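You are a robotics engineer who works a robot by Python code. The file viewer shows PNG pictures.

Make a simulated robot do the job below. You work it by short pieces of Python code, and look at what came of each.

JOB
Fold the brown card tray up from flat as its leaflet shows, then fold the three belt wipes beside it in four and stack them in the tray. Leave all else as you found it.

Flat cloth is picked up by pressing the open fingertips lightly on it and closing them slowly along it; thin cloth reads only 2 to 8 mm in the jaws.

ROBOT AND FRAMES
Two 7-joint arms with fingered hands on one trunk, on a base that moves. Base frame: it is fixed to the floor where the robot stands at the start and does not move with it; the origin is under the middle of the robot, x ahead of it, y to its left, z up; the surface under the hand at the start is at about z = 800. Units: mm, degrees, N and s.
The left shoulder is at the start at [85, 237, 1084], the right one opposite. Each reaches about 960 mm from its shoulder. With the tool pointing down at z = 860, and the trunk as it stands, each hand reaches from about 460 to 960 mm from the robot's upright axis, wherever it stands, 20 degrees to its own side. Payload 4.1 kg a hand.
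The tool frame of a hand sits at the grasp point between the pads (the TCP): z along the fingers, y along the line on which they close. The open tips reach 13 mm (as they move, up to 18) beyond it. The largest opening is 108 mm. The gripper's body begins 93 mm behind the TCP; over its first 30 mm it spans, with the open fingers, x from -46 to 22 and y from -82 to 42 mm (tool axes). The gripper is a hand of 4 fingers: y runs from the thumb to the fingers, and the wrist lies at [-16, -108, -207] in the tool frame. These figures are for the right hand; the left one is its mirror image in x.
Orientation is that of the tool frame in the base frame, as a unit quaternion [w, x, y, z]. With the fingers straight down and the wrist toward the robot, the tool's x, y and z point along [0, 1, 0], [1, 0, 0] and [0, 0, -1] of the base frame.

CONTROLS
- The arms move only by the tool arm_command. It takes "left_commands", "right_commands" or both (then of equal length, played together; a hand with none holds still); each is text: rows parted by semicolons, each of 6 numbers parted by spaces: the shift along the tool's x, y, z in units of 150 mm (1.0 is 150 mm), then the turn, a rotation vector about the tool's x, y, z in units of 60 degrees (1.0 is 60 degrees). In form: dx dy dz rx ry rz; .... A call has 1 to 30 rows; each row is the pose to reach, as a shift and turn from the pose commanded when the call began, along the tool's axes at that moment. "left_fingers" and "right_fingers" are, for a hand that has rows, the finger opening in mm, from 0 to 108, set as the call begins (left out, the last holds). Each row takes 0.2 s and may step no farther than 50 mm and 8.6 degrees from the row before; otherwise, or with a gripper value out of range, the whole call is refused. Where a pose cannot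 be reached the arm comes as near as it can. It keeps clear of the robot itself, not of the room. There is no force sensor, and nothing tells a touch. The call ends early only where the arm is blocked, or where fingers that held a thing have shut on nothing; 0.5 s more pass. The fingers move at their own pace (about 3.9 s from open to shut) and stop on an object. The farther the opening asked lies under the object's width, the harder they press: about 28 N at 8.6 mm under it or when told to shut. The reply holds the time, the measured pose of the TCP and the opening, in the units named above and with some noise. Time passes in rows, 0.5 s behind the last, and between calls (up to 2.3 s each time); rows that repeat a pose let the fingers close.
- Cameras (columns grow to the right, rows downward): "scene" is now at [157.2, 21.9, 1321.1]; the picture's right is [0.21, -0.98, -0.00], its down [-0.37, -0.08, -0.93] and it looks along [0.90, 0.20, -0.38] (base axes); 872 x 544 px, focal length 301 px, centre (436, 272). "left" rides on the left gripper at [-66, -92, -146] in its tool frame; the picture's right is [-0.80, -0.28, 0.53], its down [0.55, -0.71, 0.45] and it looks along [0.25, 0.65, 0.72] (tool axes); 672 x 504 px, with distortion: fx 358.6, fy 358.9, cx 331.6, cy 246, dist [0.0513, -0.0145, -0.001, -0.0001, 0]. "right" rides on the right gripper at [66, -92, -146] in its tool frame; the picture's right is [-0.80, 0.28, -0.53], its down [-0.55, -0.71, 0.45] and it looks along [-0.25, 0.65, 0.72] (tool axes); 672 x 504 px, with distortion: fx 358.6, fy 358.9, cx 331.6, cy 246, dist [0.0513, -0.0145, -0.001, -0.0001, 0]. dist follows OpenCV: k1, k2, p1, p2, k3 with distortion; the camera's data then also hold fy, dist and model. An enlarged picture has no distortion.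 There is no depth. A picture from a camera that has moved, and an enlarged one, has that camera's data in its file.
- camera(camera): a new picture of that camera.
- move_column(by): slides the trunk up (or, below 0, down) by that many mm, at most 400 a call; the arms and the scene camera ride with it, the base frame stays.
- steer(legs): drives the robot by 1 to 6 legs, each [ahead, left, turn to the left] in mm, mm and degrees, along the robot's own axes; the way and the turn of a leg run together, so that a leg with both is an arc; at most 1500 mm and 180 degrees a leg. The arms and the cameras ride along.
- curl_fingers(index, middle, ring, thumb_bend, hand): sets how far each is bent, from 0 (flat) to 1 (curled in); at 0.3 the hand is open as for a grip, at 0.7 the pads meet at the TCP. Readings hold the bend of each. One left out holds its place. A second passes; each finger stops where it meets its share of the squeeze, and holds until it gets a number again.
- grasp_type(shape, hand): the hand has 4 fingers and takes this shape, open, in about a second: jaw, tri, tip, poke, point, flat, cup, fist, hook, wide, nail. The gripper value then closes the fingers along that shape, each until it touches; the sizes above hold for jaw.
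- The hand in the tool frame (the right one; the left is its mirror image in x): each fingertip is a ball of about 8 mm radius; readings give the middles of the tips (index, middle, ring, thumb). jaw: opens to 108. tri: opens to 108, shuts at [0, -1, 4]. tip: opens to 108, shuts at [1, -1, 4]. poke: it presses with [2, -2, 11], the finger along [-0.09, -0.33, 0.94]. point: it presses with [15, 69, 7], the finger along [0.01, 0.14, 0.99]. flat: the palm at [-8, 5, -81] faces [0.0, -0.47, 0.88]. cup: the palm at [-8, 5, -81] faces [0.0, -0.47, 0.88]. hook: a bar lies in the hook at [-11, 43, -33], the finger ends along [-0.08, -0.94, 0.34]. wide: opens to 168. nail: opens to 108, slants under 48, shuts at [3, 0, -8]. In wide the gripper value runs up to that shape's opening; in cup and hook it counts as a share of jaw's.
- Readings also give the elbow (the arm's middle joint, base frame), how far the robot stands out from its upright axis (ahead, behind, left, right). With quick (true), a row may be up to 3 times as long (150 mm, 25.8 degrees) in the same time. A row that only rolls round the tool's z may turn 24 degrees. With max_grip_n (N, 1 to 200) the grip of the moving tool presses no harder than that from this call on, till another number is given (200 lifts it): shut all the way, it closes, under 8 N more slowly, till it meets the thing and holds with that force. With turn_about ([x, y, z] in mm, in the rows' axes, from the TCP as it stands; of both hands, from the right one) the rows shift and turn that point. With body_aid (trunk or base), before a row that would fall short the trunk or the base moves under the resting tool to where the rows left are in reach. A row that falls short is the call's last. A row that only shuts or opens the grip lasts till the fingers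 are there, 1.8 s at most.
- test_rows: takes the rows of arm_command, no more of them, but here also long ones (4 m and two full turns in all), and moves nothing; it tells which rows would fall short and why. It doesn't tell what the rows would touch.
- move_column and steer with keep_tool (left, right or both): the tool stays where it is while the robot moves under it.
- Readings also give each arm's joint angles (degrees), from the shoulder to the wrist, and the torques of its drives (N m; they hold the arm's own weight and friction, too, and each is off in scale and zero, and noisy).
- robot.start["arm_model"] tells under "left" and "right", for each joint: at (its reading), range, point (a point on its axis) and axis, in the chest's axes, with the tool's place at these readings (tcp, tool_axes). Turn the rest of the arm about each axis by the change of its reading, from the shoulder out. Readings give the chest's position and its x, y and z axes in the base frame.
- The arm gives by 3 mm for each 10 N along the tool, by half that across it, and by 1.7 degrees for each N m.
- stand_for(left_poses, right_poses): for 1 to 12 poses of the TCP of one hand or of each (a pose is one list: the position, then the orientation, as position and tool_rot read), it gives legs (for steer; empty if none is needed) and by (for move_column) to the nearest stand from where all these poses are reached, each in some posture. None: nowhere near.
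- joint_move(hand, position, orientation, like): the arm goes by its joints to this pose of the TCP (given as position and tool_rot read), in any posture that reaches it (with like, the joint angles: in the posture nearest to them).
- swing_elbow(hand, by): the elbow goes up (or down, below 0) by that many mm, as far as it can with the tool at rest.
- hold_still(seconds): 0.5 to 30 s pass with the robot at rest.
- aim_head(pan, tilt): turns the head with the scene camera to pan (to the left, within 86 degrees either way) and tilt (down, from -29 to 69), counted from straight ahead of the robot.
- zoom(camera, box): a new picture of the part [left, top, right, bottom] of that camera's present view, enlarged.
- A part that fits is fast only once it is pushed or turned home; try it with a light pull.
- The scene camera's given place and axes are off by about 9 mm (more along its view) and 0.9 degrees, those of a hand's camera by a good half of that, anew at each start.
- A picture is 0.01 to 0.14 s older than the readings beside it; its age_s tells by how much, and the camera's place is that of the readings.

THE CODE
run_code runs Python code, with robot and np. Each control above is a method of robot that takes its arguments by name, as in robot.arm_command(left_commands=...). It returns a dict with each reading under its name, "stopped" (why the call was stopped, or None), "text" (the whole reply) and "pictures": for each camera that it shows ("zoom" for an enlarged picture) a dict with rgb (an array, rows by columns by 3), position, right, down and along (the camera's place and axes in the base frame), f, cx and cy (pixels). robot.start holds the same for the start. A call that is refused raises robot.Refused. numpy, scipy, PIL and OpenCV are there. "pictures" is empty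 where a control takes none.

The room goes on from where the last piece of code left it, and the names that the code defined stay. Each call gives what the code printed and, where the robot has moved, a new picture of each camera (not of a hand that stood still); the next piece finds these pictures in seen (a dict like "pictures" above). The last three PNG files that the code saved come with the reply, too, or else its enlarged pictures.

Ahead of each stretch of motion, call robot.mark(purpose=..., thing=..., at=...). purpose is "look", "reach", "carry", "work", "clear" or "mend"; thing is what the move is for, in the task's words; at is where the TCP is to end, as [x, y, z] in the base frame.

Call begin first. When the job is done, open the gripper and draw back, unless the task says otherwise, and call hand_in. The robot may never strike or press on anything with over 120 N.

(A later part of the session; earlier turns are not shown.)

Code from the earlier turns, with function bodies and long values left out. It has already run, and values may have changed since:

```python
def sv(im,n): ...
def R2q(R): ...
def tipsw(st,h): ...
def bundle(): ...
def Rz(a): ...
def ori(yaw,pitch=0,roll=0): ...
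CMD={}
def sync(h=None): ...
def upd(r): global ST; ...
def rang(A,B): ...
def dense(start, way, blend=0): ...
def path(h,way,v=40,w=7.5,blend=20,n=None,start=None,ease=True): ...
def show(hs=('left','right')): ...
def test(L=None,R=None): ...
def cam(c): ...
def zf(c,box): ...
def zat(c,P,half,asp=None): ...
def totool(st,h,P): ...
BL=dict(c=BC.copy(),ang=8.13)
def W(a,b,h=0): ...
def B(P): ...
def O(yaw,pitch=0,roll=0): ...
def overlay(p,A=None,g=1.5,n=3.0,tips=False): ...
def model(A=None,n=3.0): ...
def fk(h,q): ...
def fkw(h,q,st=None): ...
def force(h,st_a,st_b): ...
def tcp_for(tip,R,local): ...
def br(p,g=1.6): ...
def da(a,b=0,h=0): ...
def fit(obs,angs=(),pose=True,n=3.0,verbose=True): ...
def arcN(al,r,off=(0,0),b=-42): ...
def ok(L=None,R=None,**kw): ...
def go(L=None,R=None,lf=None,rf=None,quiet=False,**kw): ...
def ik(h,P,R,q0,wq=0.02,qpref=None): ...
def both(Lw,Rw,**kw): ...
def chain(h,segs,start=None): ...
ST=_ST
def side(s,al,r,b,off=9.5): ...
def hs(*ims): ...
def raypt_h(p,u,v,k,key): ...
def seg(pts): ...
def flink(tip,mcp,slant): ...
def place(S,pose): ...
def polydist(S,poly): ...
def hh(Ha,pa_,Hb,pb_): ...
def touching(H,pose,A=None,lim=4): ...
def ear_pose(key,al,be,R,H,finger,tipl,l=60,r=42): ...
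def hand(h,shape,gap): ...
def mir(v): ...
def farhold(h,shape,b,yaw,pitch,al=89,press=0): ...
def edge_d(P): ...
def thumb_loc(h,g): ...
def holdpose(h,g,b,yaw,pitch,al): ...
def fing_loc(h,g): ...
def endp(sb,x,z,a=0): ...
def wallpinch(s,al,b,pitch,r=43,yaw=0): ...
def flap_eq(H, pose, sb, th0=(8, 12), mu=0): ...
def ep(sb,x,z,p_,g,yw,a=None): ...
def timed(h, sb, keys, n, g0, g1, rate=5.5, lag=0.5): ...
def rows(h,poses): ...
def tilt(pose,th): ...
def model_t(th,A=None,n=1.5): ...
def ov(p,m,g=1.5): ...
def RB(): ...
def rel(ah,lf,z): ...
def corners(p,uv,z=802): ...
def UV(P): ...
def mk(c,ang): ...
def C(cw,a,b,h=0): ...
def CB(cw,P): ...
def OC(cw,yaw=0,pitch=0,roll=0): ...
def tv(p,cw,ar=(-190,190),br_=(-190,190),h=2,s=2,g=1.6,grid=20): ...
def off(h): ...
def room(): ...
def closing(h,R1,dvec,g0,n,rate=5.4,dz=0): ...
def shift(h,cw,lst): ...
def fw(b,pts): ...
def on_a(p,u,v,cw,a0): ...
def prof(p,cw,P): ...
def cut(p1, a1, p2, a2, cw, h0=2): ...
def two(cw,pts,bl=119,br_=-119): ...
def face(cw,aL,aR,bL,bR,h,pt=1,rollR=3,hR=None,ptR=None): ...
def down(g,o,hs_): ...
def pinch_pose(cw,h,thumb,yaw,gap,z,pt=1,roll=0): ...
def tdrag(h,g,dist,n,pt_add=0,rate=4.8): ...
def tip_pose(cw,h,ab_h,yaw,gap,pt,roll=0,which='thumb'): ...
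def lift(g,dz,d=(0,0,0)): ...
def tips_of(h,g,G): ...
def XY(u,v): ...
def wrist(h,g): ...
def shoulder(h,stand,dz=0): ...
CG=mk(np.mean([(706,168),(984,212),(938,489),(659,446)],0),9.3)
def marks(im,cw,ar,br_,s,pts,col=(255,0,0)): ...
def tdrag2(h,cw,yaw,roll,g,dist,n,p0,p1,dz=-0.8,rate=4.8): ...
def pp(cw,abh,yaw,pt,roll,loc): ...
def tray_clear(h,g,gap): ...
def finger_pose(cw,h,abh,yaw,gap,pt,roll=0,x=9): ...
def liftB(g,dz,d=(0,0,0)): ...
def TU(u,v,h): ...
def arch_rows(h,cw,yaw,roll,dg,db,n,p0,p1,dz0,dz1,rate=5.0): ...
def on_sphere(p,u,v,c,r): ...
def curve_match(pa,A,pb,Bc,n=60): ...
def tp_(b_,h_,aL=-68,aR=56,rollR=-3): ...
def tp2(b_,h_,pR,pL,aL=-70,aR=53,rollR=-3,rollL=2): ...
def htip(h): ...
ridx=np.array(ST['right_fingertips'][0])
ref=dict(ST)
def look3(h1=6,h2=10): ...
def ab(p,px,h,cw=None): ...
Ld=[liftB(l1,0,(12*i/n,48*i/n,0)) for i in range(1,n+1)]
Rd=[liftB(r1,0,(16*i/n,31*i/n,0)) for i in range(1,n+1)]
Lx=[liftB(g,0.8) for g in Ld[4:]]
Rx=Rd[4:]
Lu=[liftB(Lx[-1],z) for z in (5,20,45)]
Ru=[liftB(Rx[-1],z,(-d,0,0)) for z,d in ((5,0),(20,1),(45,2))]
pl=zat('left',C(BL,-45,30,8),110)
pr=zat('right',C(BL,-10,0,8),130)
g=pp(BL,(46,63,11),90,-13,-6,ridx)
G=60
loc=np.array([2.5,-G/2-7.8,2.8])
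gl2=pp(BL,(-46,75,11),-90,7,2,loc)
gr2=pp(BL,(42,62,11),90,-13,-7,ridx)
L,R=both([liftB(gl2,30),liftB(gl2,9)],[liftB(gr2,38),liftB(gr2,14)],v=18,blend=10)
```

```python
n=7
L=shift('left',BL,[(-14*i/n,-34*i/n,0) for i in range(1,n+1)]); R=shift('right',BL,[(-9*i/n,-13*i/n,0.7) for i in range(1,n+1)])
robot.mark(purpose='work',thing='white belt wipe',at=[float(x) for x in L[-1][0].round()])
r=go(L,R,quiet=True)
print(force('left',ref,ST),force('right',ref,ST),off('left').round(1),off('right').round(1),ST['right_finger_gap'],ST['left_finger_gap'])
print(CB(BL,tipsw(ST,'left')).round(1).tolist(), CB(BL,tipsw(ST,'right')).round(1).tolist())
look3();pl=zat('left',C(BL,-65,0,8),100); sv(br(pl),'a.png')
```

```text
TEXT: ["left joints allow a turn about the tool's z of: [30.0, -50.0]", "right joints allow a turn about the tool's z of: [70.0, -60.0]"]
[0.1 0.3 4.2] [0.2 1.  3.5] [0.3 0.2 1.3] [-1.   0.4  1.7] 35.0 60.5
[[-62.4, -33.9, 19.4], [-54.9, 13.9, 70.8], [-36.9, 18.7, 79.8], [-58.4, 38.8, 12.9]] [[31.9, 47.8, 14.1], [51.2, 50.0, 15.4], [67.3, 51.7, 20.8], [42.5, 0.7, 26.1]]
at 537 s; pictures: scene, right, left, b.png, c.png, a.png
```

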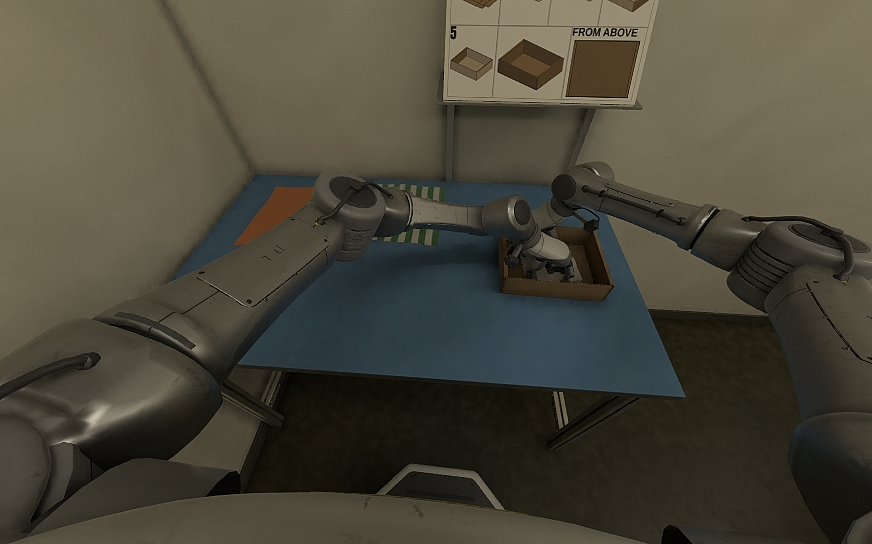

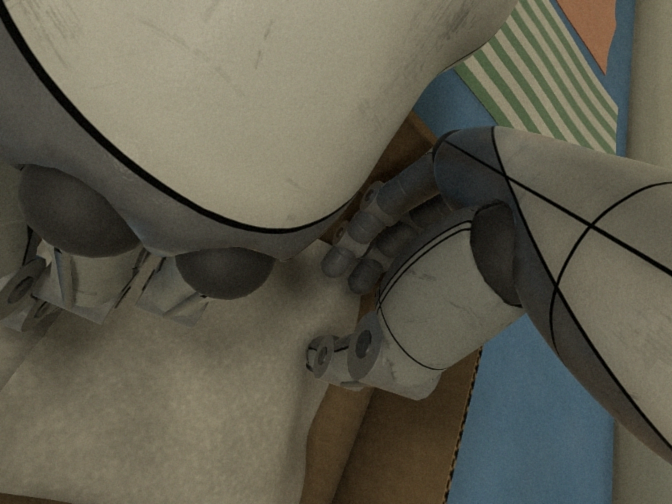

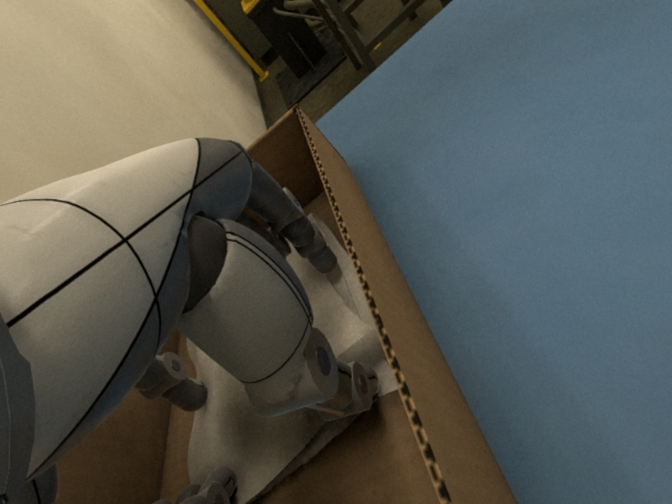

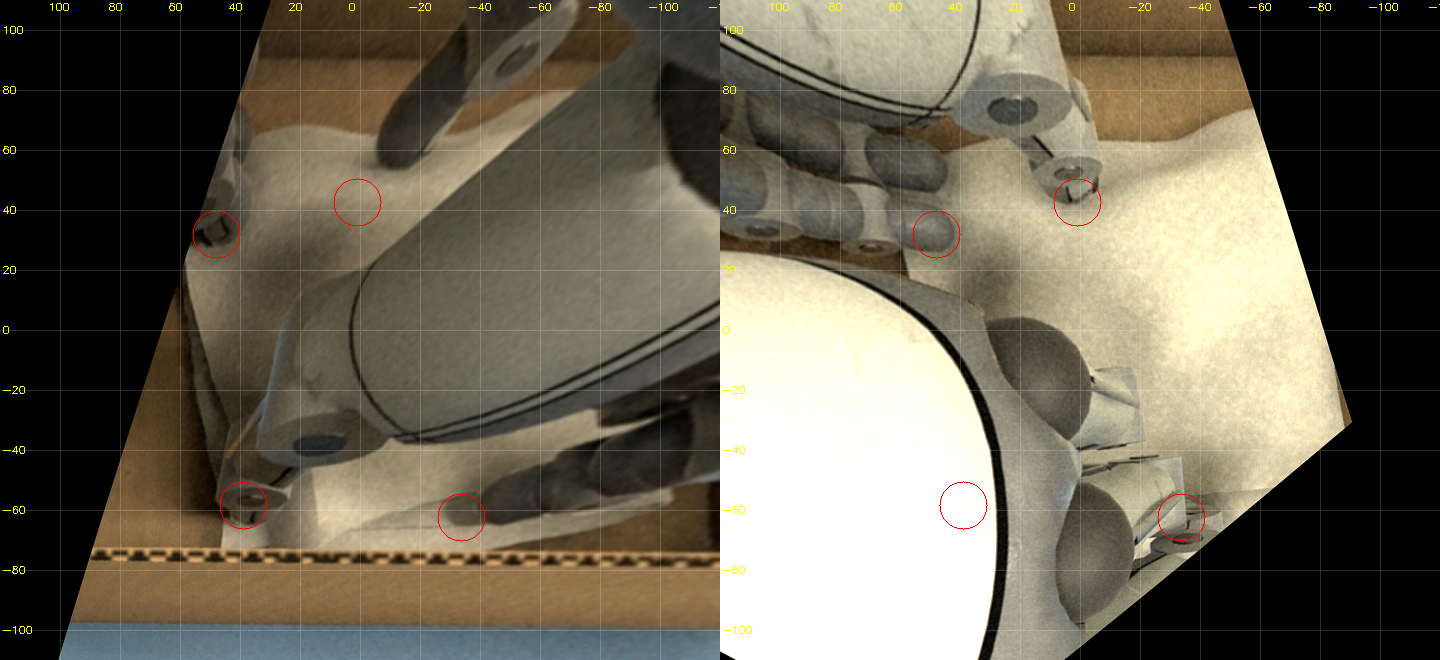

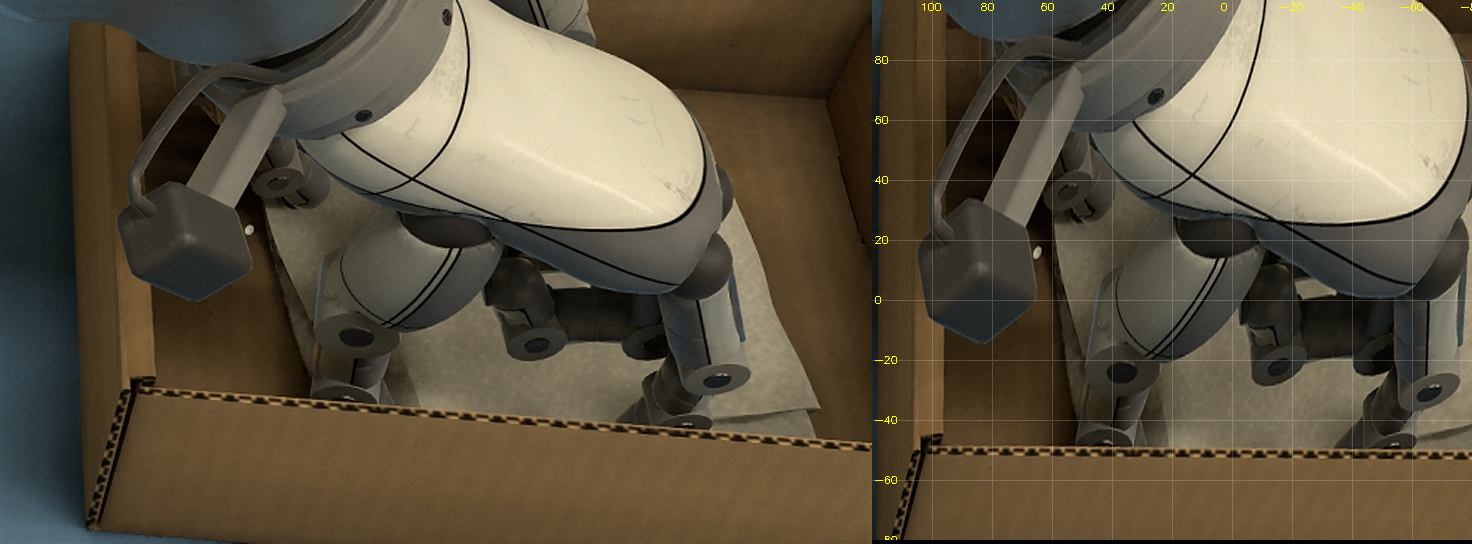

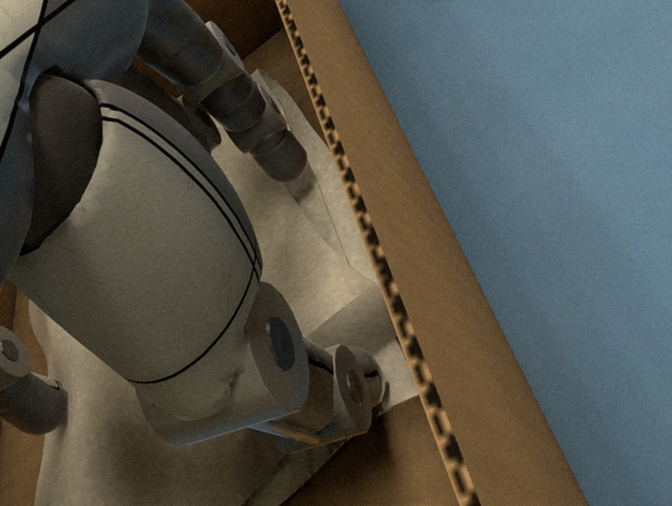

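```python
cl,cr=CMD['left'],CMD['right']
Lu=[liftB(cl,z,(d,e,0)) for z,d,e in ((5,0,0),(22,2,0),(50,10,-4),(70,14,-8))]; Ru=[liftB(cr,z,(d,e,0)) for z,d,e in ((5,0,0),(22,2,0),(50,10,-8),(70,18,-16))]
robot.mark(purpose='clear',thing='white belt wipe',at=[float(x) for x in Ru[-1][0].round()])
r=go(Lu,Ru,quiet=True)
look3(); pl=zat('left',C(BL,-45,10,8),120); pr=zat('right',C(BL,-10,-20,8),130); sv(hs(br(pl),br(pr,2)),'a.png')
```

```text
TEXT: ["left joints allow a turn about the tool's z of: [30.0, -50.0]", "right joints allow a turn about the tool's z of: [70.0, -50.0]"]
at 539 s; pictures: scene, right, left, b.png, c.png, a.png
```

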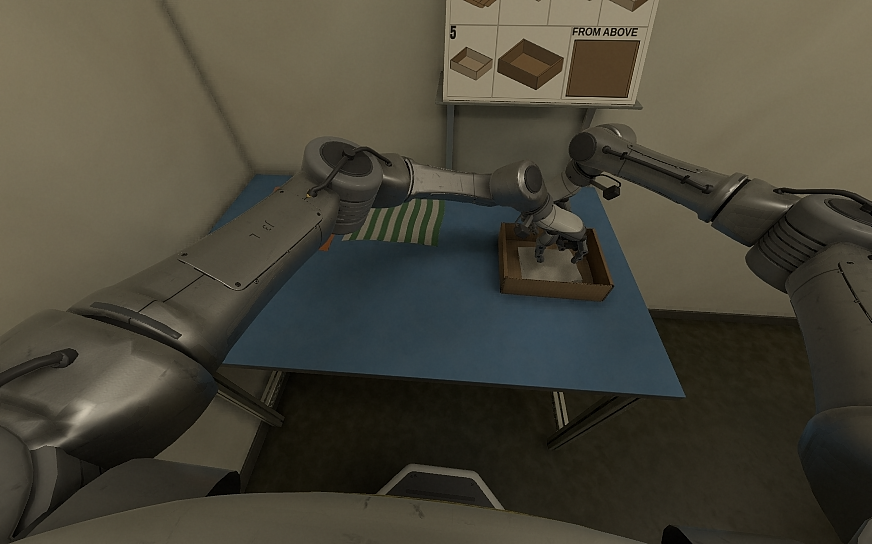

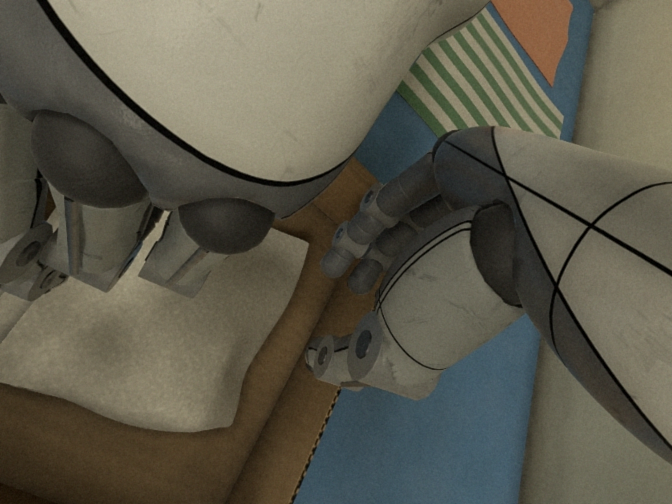

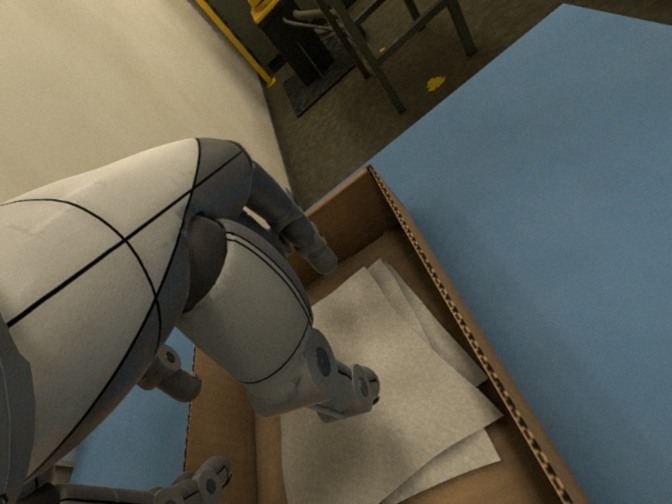

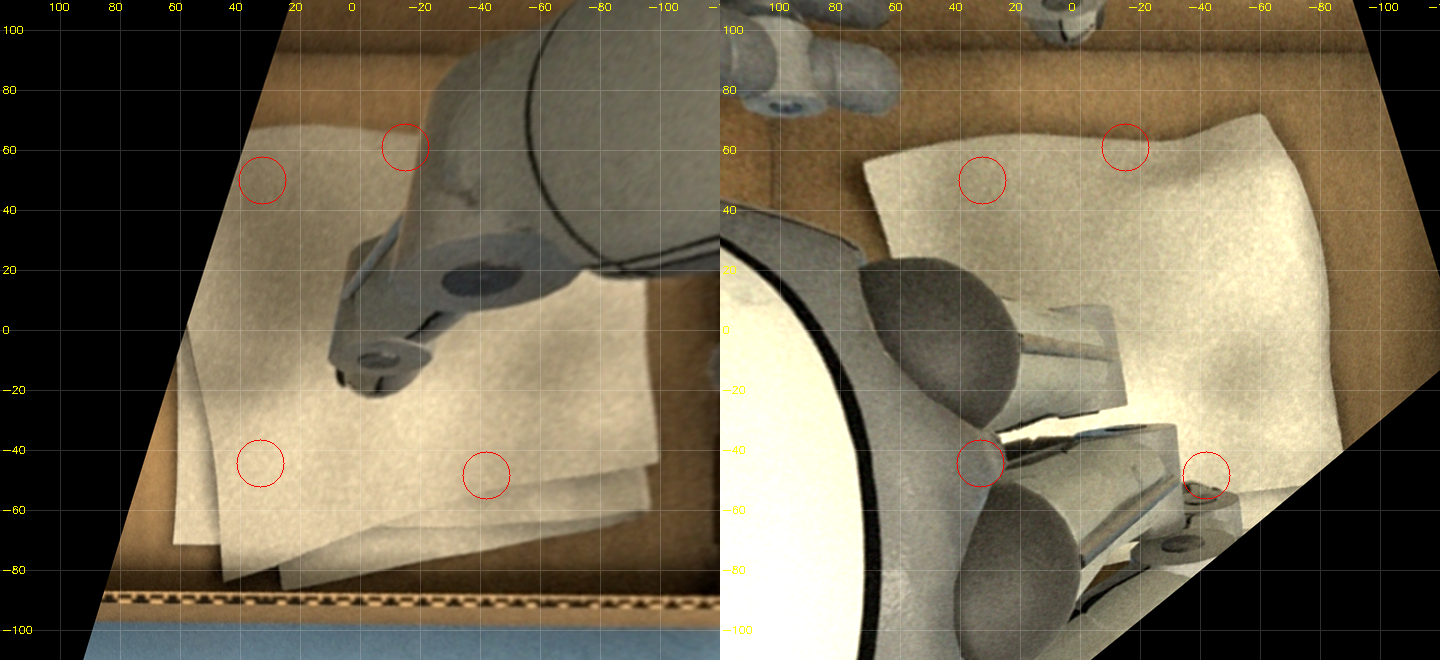

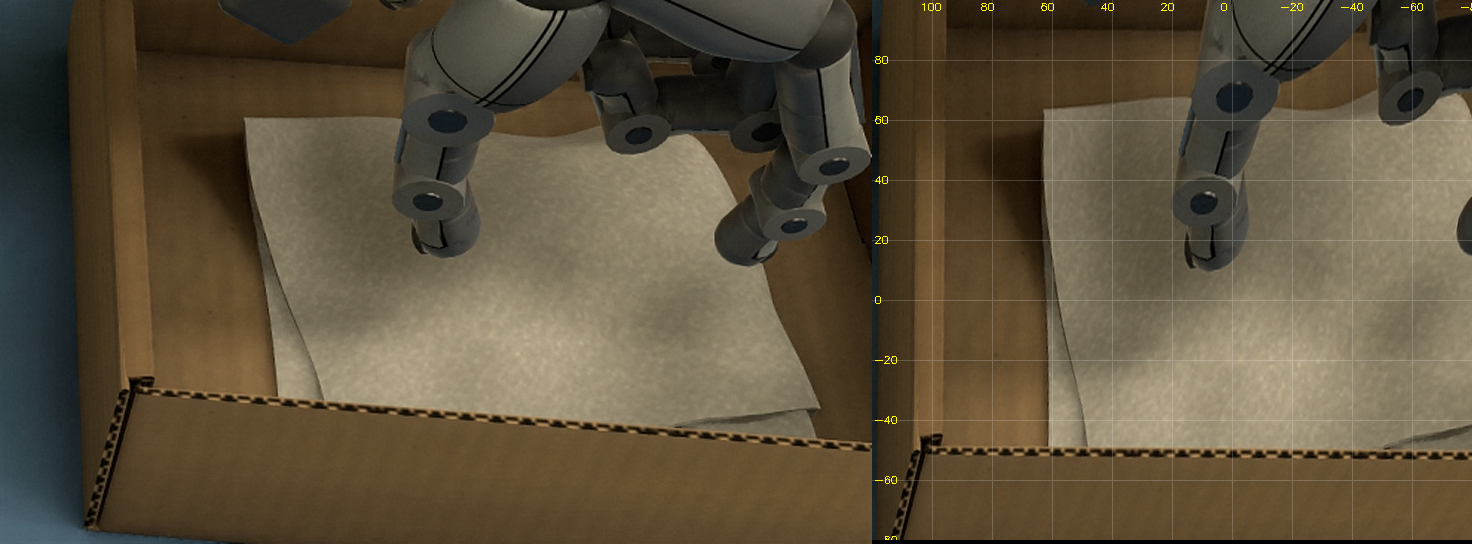

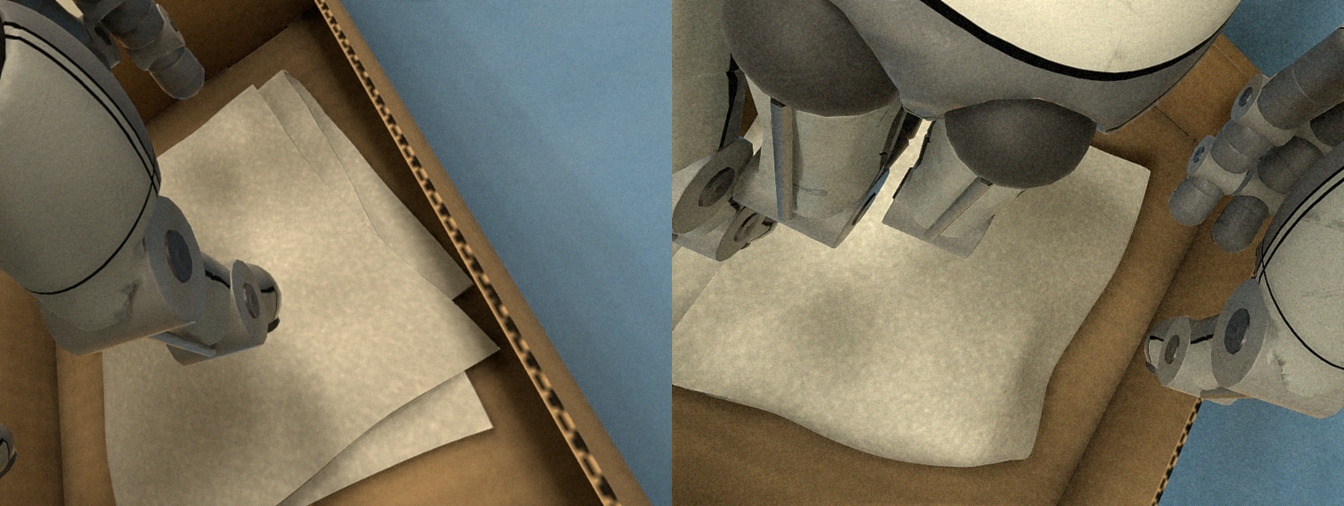

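```python
import linecache
ks=[k for k in linecache.cache.keys() if str(k).startswith('code')]
ks.sort(key=lambda k:int(k[4:]))
print(len(ks),ks[:3],ks[-3:])
src={k:''.join(linecache.cache[k][2]) for k in ks}
print([(k,len(src[k])) for k in ks if ('tdrag' in src[k] or 'closing(' in src[k])])
```

```text
273 ['code0', 'code1', 'code2'] ['code270', 'code271', 'code272']
[('code119', 777), ('code123', 629), ('code137', 473), ('code139', 577), ('code141', 1107), ('code144', 788), ('code149', 870), ('code151', 926), ('code152', 1114), ('code156', 436), ('code162', 389), ('code165', 401), ('code169', 419), ('code177', 571), ('code193', 454), ('code197', 864), ('code198', 321), ('code213', 403), ('code218', 436), ('code244', 298), ('code272', 283)]
at 539 s; pictures: none, as the robot has not moved
```

```python
print(UV(RB()[0]),RB()[1],CG, UV(C(CG,0,0,0)))
stand=(-300,520)
dS=(XY(*stand)-RB()[0])*[1,1,0]; print(dS)
DL=-14
hovL=(C(CG,DL,120,62),OC(CG,0,2)); hovR=(C(CG,DL,-120,62),OC(CG,0,1.5))
preL=(hovL[0]-dS,hovL[1]); preR=(hovR[0]-dS,hovR[1])
Lw=[(C(BL,-52,20,118),O(-86,7,0)),(C(BL,-50,200,135),O(-55,6,0)),(C(BL,40,400,110),O(-15,4,0)),preL]
Rw=[(C(BL,58,10,118),O(88,-8,-3)),(C(BL,70,40,135),O(70,0,0)),(C(BL,85,160,120),O(25,3,0)),preR]
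L,R=both(Lw,Rw,v=40,w=7.5,blend=40)
print(len(L),ok(L,R))
print([round(hh(hand('left','jaw',58),a,hand('right','jaw',56),b)) for a,b in zip(L,R)])
print([min(tray_clear('left',a,58).values()) for a in L],[min(tray_clear('right',a,56).values()) for a in R])
print([UV(wrist('right',b)).round().tolist()+[round(wrist('right',b)[2])] for b in R])
show()
```

```text
[[-363.  479.]] 8.7 {'c': array([821.75, 328.75]), 'ang': 9.3} [[517. 660.]]
[54.56062171 51.60557827  0.        ]
16 (True, ['every row is in reach'])
[39, 45, 52, 61, 72, 87, 101, 111, 121, 137, 146, 125, 104, 81, 61, 52]
[46, 47, 41, 54, 56, 67, 90, 112, 108, 103, 99, 92, 81, 68, 55, 49] [28, 41, 48, 53, 55, 54, 52, 50, 50, 44, 40, 42, 58, 71, 56, 50]
[[[372.0, 175.0], 1129], [[376.0, 166.0], 1137], [[372.0, 165.0], 1141], [[367.0, 166.0], 1141], [[360.0, 175.0], 1140], [[350.0, 194.0], 1138], [[340.0, 215.0], 1135], [[330.0, 238.0], 1132], [[322.0, 262.0], 1129], [[314.0, 287.0], 1126], [[307.0, 314.0], 1122], [[305.0, 347.0], 1114], [[309.0, 385.0], 1101], [[315.0, 425.0], 1087], [[322.0, 466.0], 1073], [[325.0, 484.0], 1066]]
left pos [ 651.6 -137.   888.5] err [ 0.2 -0.2 -0.2] aerr 0.2 gap 61.9 q [85.8, 10.9, -99.7, 51.7, -36.2, 33.7, 116.4] elb [426.0, 241.0, 1175.0]
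   tips [[-0.3, 37.5, 4.9], [9.1, -4.1, -51.3], [27.4, -7.8, -60.2], [4.0, -38.2, 2.9]] tq [23.9, 7.03, 8.73, -0.98, 1.38, -0.26, 0.03]
right pos [ 755.1 -105.9  892.7] err [-0.8  0.7  1. ] aerr 0.3 gap 33.6 q [68.8, 47.2, -65.6, 76.8, 96.9, -66.5, -55.2] elb [469.0, -360.0, 1163.0]
   tips [[9.4, 24.6, 5.3], [-10.4, 25.4, 3.7], [-27.1, 25.8, 0.1], [-1.6, -25.0, 3.1]] tq [24.63, 8.44, 10.52, 0.83, -1.11, 0.2, 0.33]
at 539 s; pictures: scene
```

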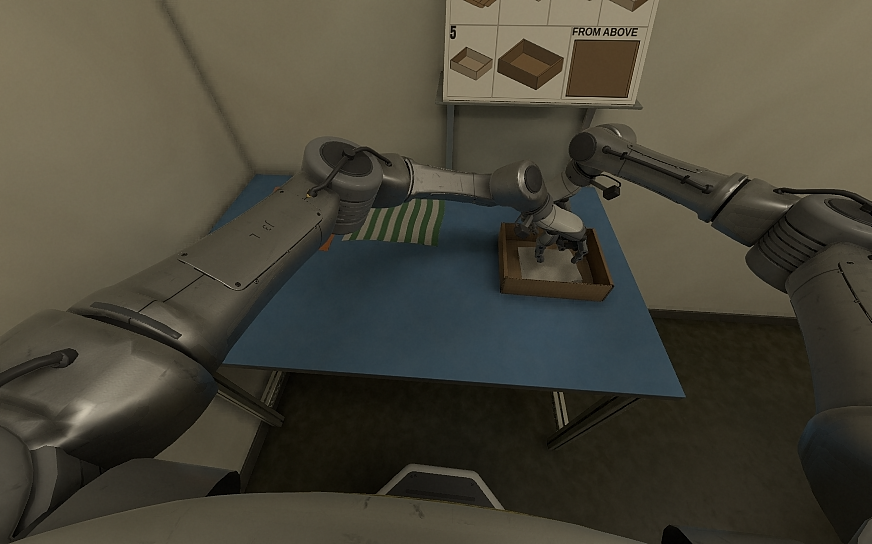

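```python
robot.mark(purpose='reach',thing='green striped belt wipe',at=[float(x) for x in hovR[0].round()])
r=go(L,R,lf=58,rf=56,max_grip_n=200); room()
```

```text
TEXT: ["left joints allow a turn about the tool's z of: [70.0, -70.0]", "right joints allow a turn about the tool's z of: [50.0, -70.0]"]
left pos [733.5 393.  862.8] err [-0.5 -0.3  0.8] aerr 0.1 gap 60.5 q [89.3, 50.9, -124.7, 84.4, 42.4, -26.0, 97.5] elb [345.0, 480.0, 1264.0]
   tips [[-0.1, 36.2, 5.1], [10.0, -4.2, -50.4], [27.4, -7.8, -60.2], [4.3, -36.5, 3.0]] tq [23.83, 7.92, 7.85, -2.03, -0.58, -0.03, 0.09]
right pos [772.1 157.4 862.8] err [-0.7  0.9  0.8] aerr 0.2 gap 54.5 q [69.6, 16.3, -73.2, 66.3, 34.9, -65.5, 73.0] elb [473.0, -167.0, 1092.0]
   tips [[8.5, 35.8, 4.9], [-9.7, 36.3, 3.8], [-27.5, 35.2, 0.5], [-3.3, -35.9, 3.1]] tq [24.91, 4.81, 9.22, 2.03, -2.32, 0.11, 0.18]
elbows [[74.0, 892.0], [88.0, 232.0]] 1264.0 1092.0 stands out [870.0, 290.0, 510.0, 320.0]
at 543 s; pictures: scene, right, left
```

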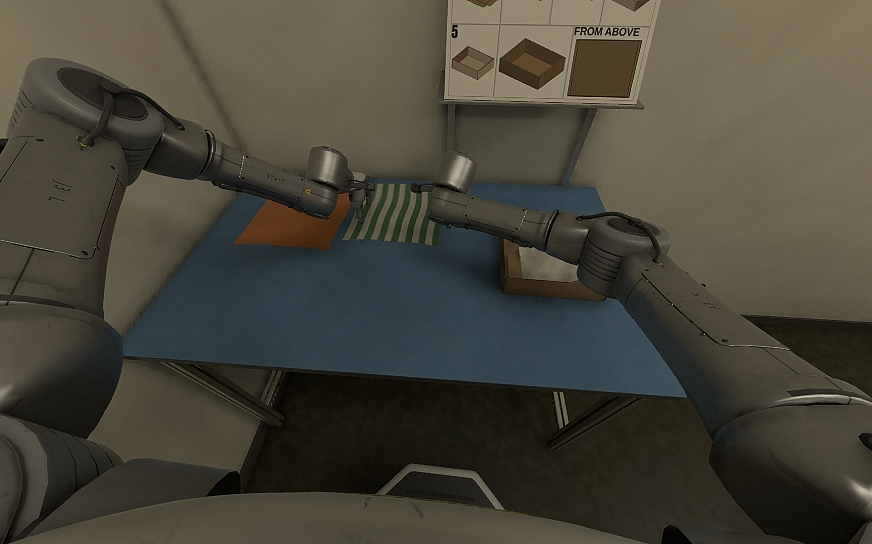

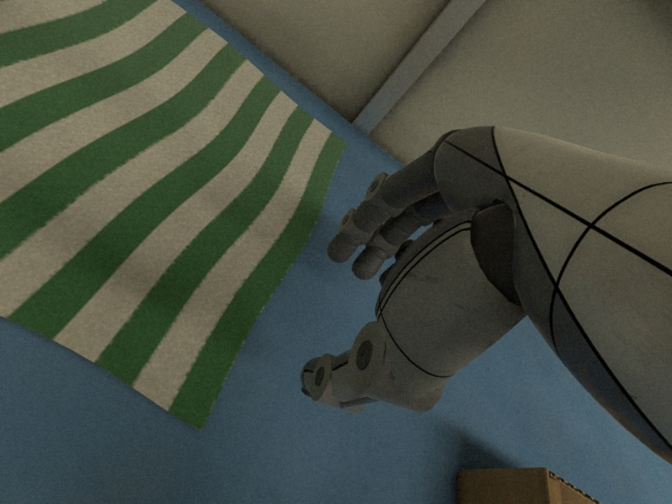

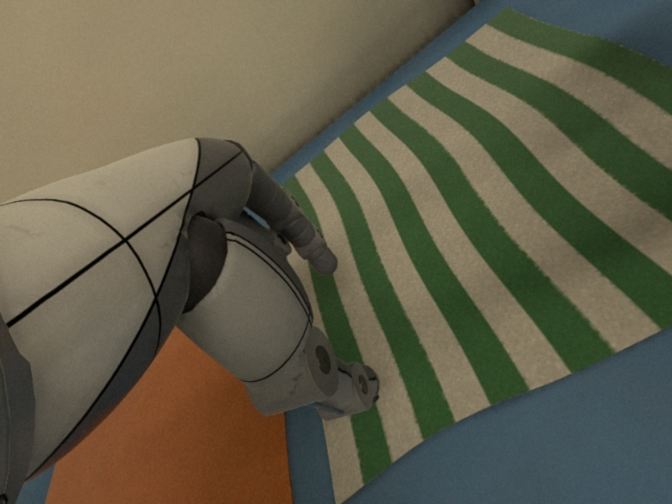

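```python
pl=cam('left'); pr=cam('right'); ps=zat('scene',C(CG,0,0,0),200)
sv(hs(tv(pl,CG,(-170,170),(-170,170),h=1,s=2.2,g=1.4),tv(pr,CG,(-170,170),(-170,170),h=1,s=2.2,g=1.6)),'b.png')
sv(hs(br(ps,1.5),tv(ps,CG,(-170,170),(-170,170),h=1,s=1.9,g=1.5)),'a.png')
for p,px in ((pl,(338,503)),(pl,(507,8)),(pr,(202,430)),(pr,(345,143))): print(ab(p,px,1,CG))
```

```text
[-139.  142.]
[ 143. -141.]
[-140. -139.]
[ 143. -140.]
at 543 s; pictures: b.png, a.png
```

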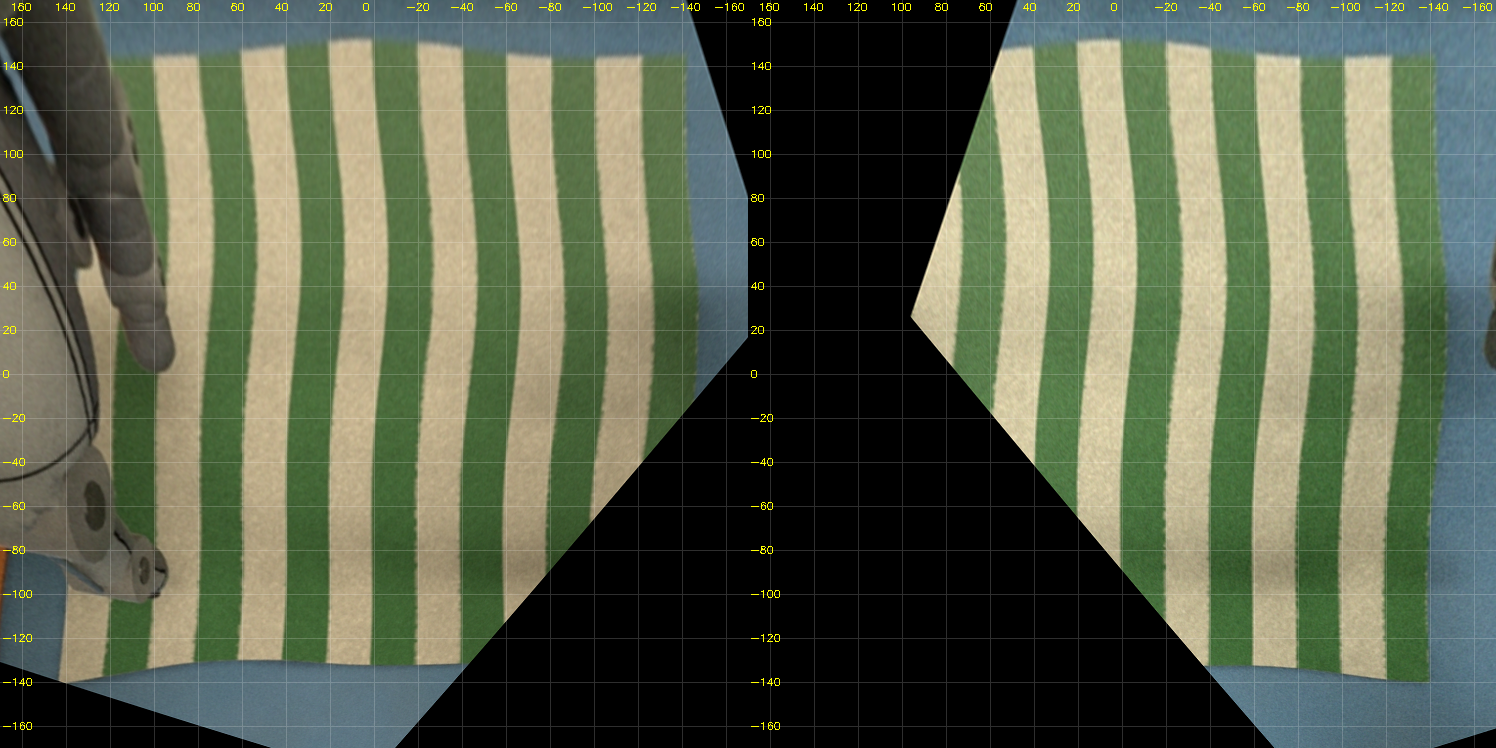

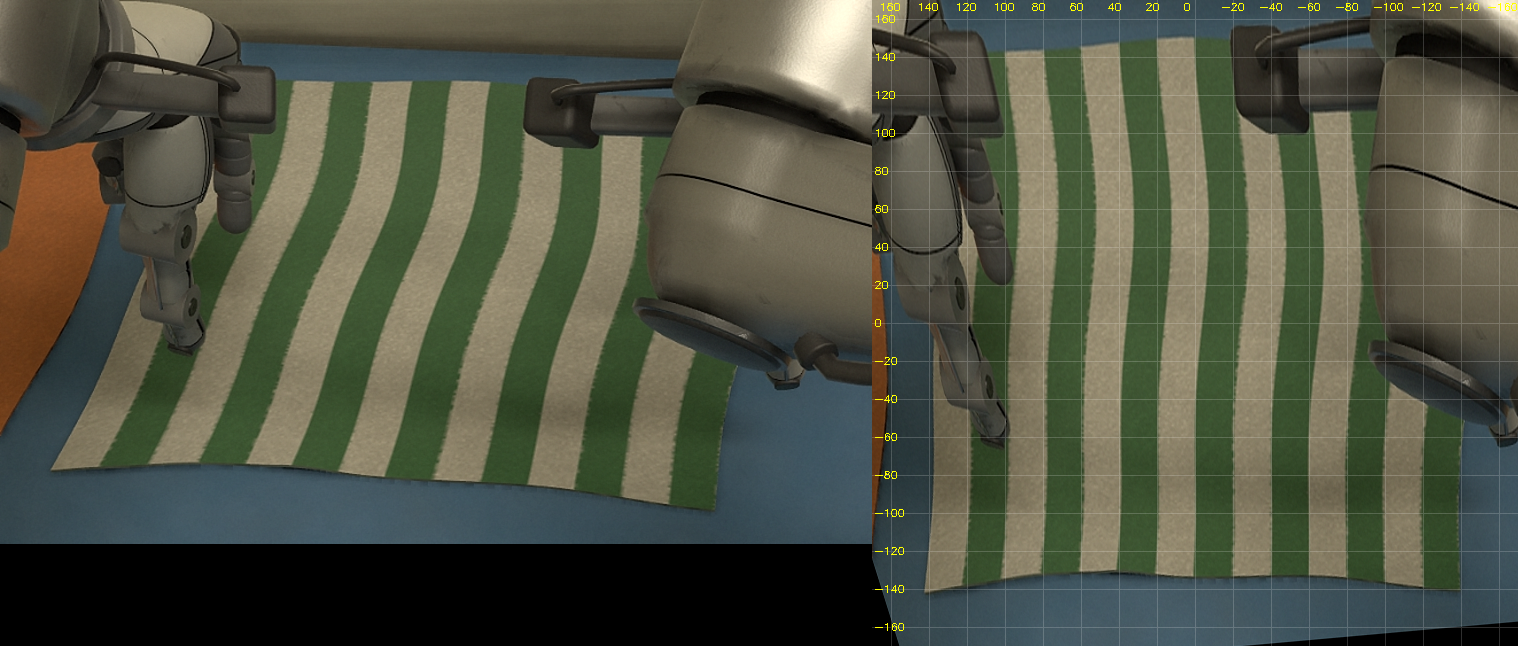

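```python
d=Rz(-RB()[1])@dS
r=upd(robot.steer(legs=[[float(d[0]),float(d[1]),0]])); sync(); print(UV(RB()[0]),RB()[1],CB(CG,CMD['left'][0]).round(1),CB(CG,CMD['right'][0]).round(1))
gL=(C(CG,-10.5,117,10.2),OC(CG,0,2.2,0)); gR=(C(CG,-10.5,-119,10.5),OC(CG,0,1.8,0))
L,R=both([(gL[0]+[0,0,17],gL[1])],[(gR[0]+[0,0,17],gR[1])],v=16)
r=go(L,R,quiet=True); ref=dict(ST); oL,oR=off('left'),off('right'); print(oL,oR)
print(CB(CG,tipsw(ST,'left')).round(1).tolist(), CB(CG,tipsw(ST,'right')).round(1).tolist())
pl=cam('left'); pr=cam('right')
tp=np.vstack([tipsw(ST,'left')[[0,3]],tipsw(ST,'right')])
sv(hs(*[marks(tv(p,CG,(-170,170),(-170,170),h=1,s=2.2,g=1.5),CG,(-170,170),(-170,170),2.2,tp) for p in (pl,pr)]),'b.png')
```

```text
[[-295.  520.]] 8.6 [[-14.3 119.1  63.5]] [[ -14.5 -119.7   63.2]]
TEXT: ["left joints allow a turn about the tool's z of: [70.0, -70.0]", "right joints allow a turn about the tool's z of: [40.0, -50.0]"]
[-0.18036791  0.3847213  -0.2       ] [ 0.28113031  0.58267037 -0.7       ]
[[25.7, 117.3, 23.1], [-16.5, 127.4, 77.2], [-20.5, 144.8, 86.9], [-47.0, 121.7, 22.8]] [[25.8, -109.8, 23.1], [26.3, -128.0, 24.2], [25.2, -145.9, 27.5], [-45.9, -121.9, 22.5]]
at 546 s; pictures: scene, right, left, b.png
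```

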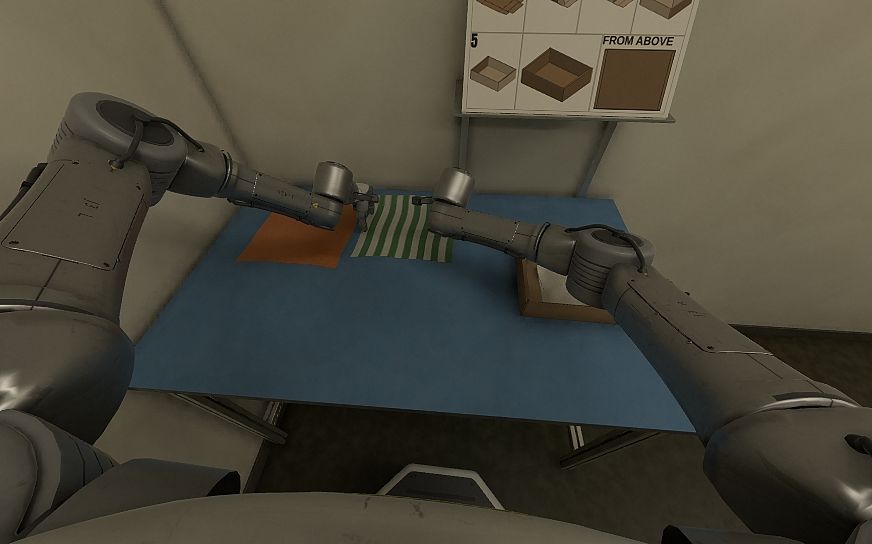

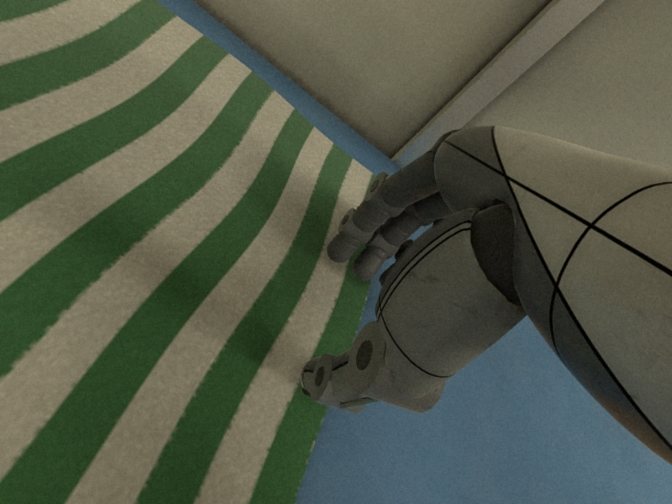

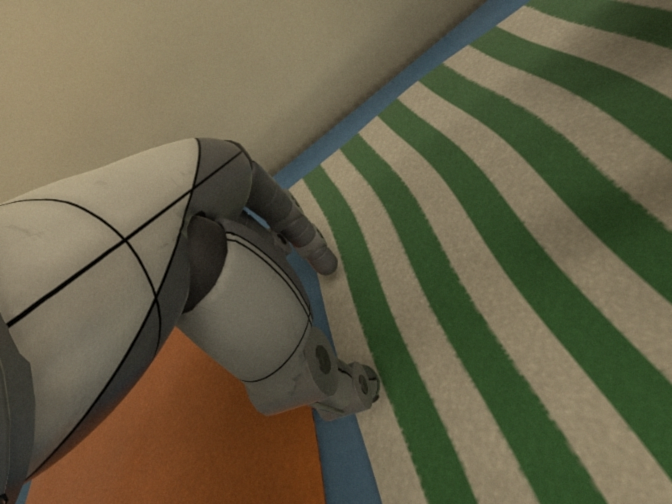

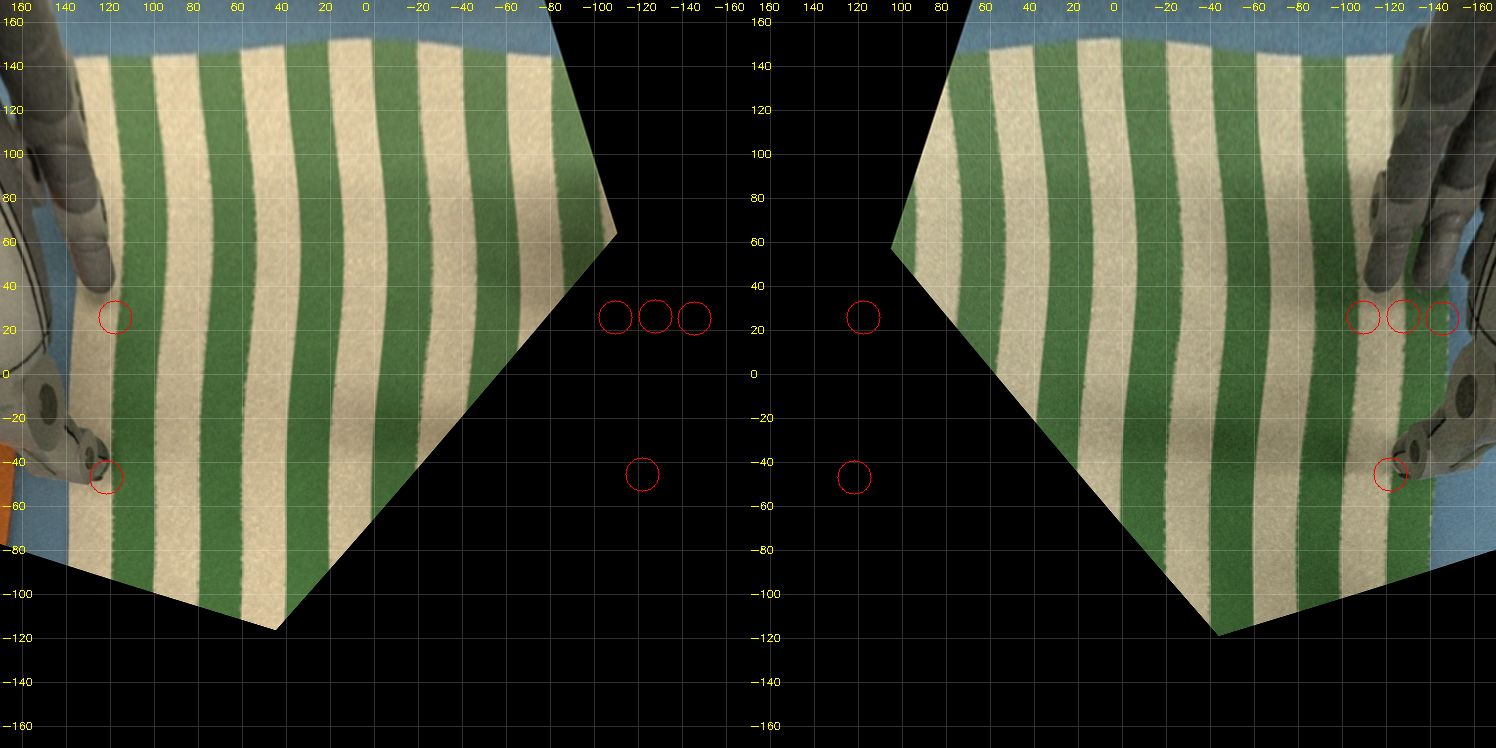

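```python
r=go(down(gL,oL,(20,14.5,11.8,10.8)),down(gR,oR,(20,14.5,12,11)),quiet=True)
print(force('left',ref,ST),force('right',ref,ST),off('left').round(1),off('right').round(1),ST['left_finger_gap'],ST['right_finger_gap'])
print(CB(CG,tipsw(ST,'left')).round(1).tolist(), CB(CG,tipsw(ST,'right')).round(1).tolist())
za=zat('left',ST['left_position'],80); zb=zat('right',ST['right_position'],80); sv(hs(br(za,1.5),br(zb,1.7)),'a.png')
```

```text
TEXT: ["left joints allow a turn about the tool's z of: [70.0, -70.0]", "right joints allow a turn about the tool's z of: [40.0, -50.0]"]
[ 3.5 -0.4  3. ] [ 2.1 -0.9  5.7] [ 0.5 -0.   3.3] [ 0.7 -0.1  2.7] 60.0 56.1
[[26.5, 116.4, 10.4], [-15.8, 126.5, 64.5], [-19.7, 143.9, 74.2], [-46.2, 120.8, 10.1]] [[25.7, -111.2, 10.6], [26.2, -129.3, 11.7], [25.1, -147.2, 15.0], [-46.0, -123.2, 10.2]]
at 547 s; pictures: scene, right, left, a.png
```

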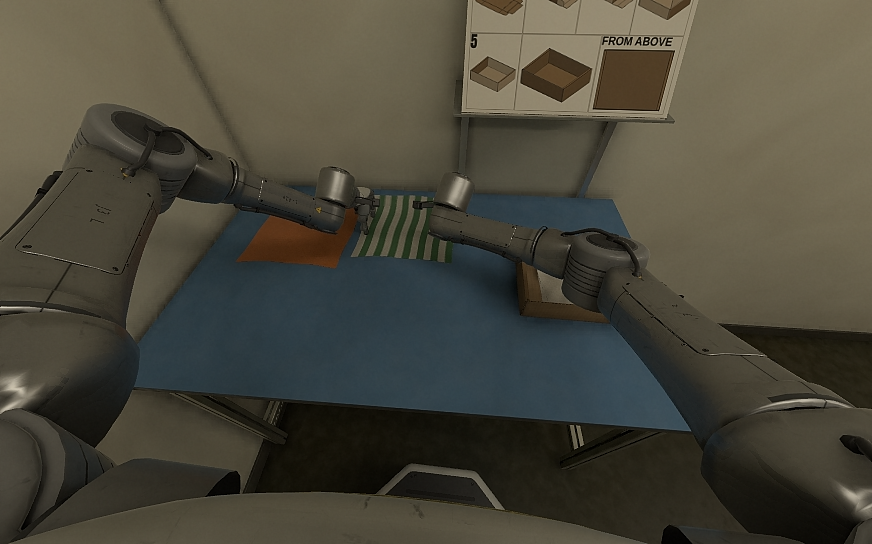

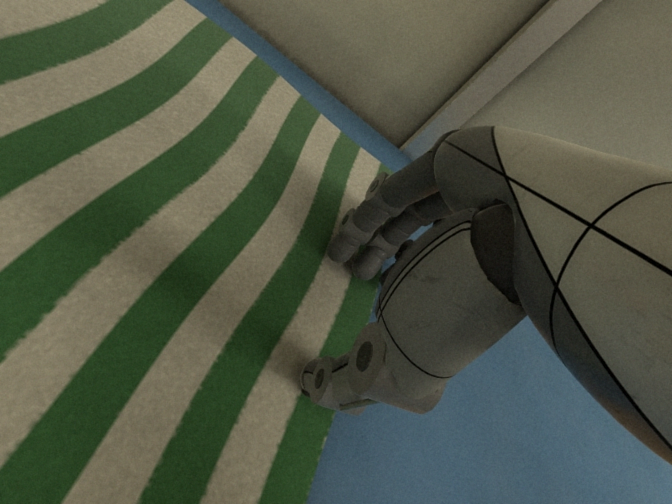

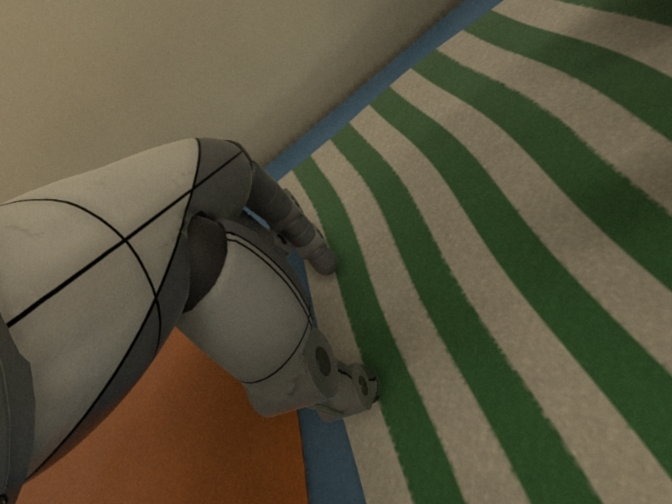

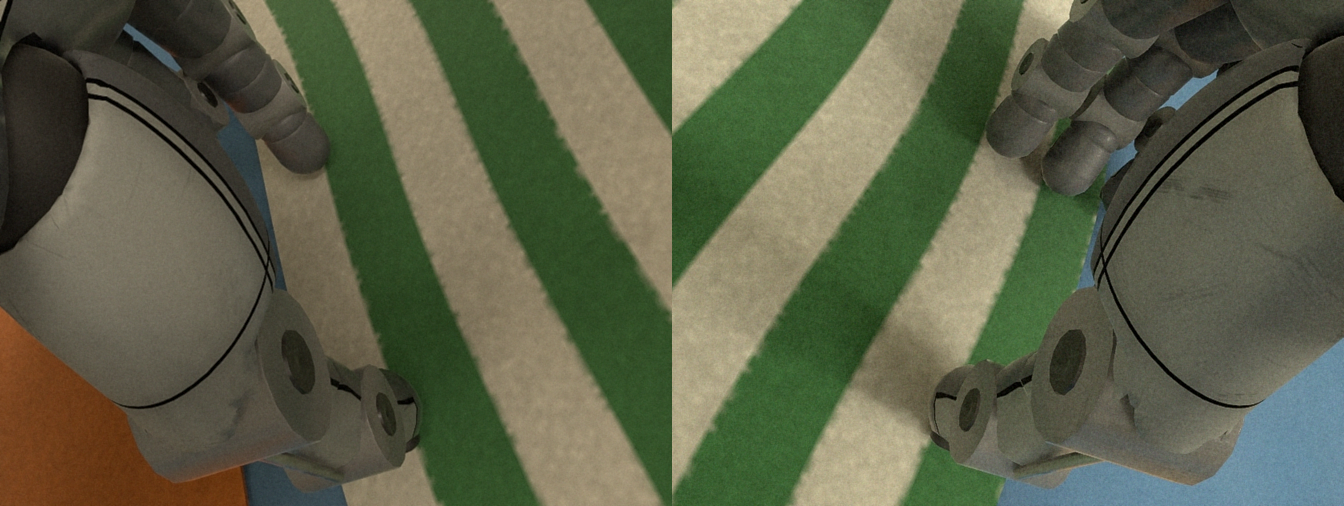

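```python
L=tdrag2('left',CG,0,0,58,26.5,14,2.2,4.0); R=tdrag2('right',CG,0,0,56,26,14,1.8,4.0)
try: r=go(L,R,lf=0,rf=0)
except RuntimeError as e: print(e); sync()
print(force('left',ref,ST),force('right',ref,ST))
print(CB(CG,tipsw(ST,'left')).round(1).tolist(), CB(CG,tipsw(ST,'right')).round(1).tolist())
za=zat('left',ST['left_position'],80); zb=zat('right',ST['right_position'],80); sv(hs(br(za,1.5),br(zb,1.7)),'a.png')
ps=zat('scene',C(CG,0,0,0),200); sv(hs(br(ps,1.5),tv(ps,CG,(-170,170),(-170,170),h=1,s=1.9,g=1.5)),'b.png')
```

```text
TEXT: ["left joints allow a turn about the tool's z of: [60.0, -60.0]", "right joints allow a turn about the tool's z of: [30.0, -40.0]"]
left pos [817.9 445.7 813.4] err [-0.9 -0.7  3.2] aerr 0.6 gap 4.6 q [82.4, 44.0, -123.0, 71.2, 41.3, -21.8, 97.3] elb [419.0, 507.0, 1209.0]
   tips [[-4.2, -15.4, -3.1], [10.3, -4.0, -55.8], [26.3, -7.3, -64.9], [0.7, -22.0, 2.3]] tq [22.48, 7.72, 6.22, -2.22, -0.18, 0.06, 0.03]
right pos [854.8 213.  814. ] err [-1.2 -0.2  3.1] aerr 0.2 gap 0.7 q [68.1, 9.4, -75.0, 49.8, 32.4, -54.7, 70.8] elb [511.0, -77.0, 1070.0]
   tips [[6.9, -5.7, 2.4], [-11.2, -3.0, 2.9], [-27.4, -0.5, 0.4], [0.1, -18.0, 1.4]] tq [22.26, 4.27, 6.23, 1.14, -1.92, 0.27, 0.27]
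[ 1.9 -0.5  1.6] [-3.3 -1.8  6.7]
[[-0.5, 111.8, 15.6], [7.8, 126.3, 68.9], [3.9, 142.3, 77.8], [-6.7, 116.7, 9.8]] [[8.4, -112.7, 11.2], [11.1, -130.8, 10.9], [13.5, -147.0, 13.5], [-4.0, -119.5, 11.4]]
at 551 s; pictures: scene, right, left, a.png, b.png
```

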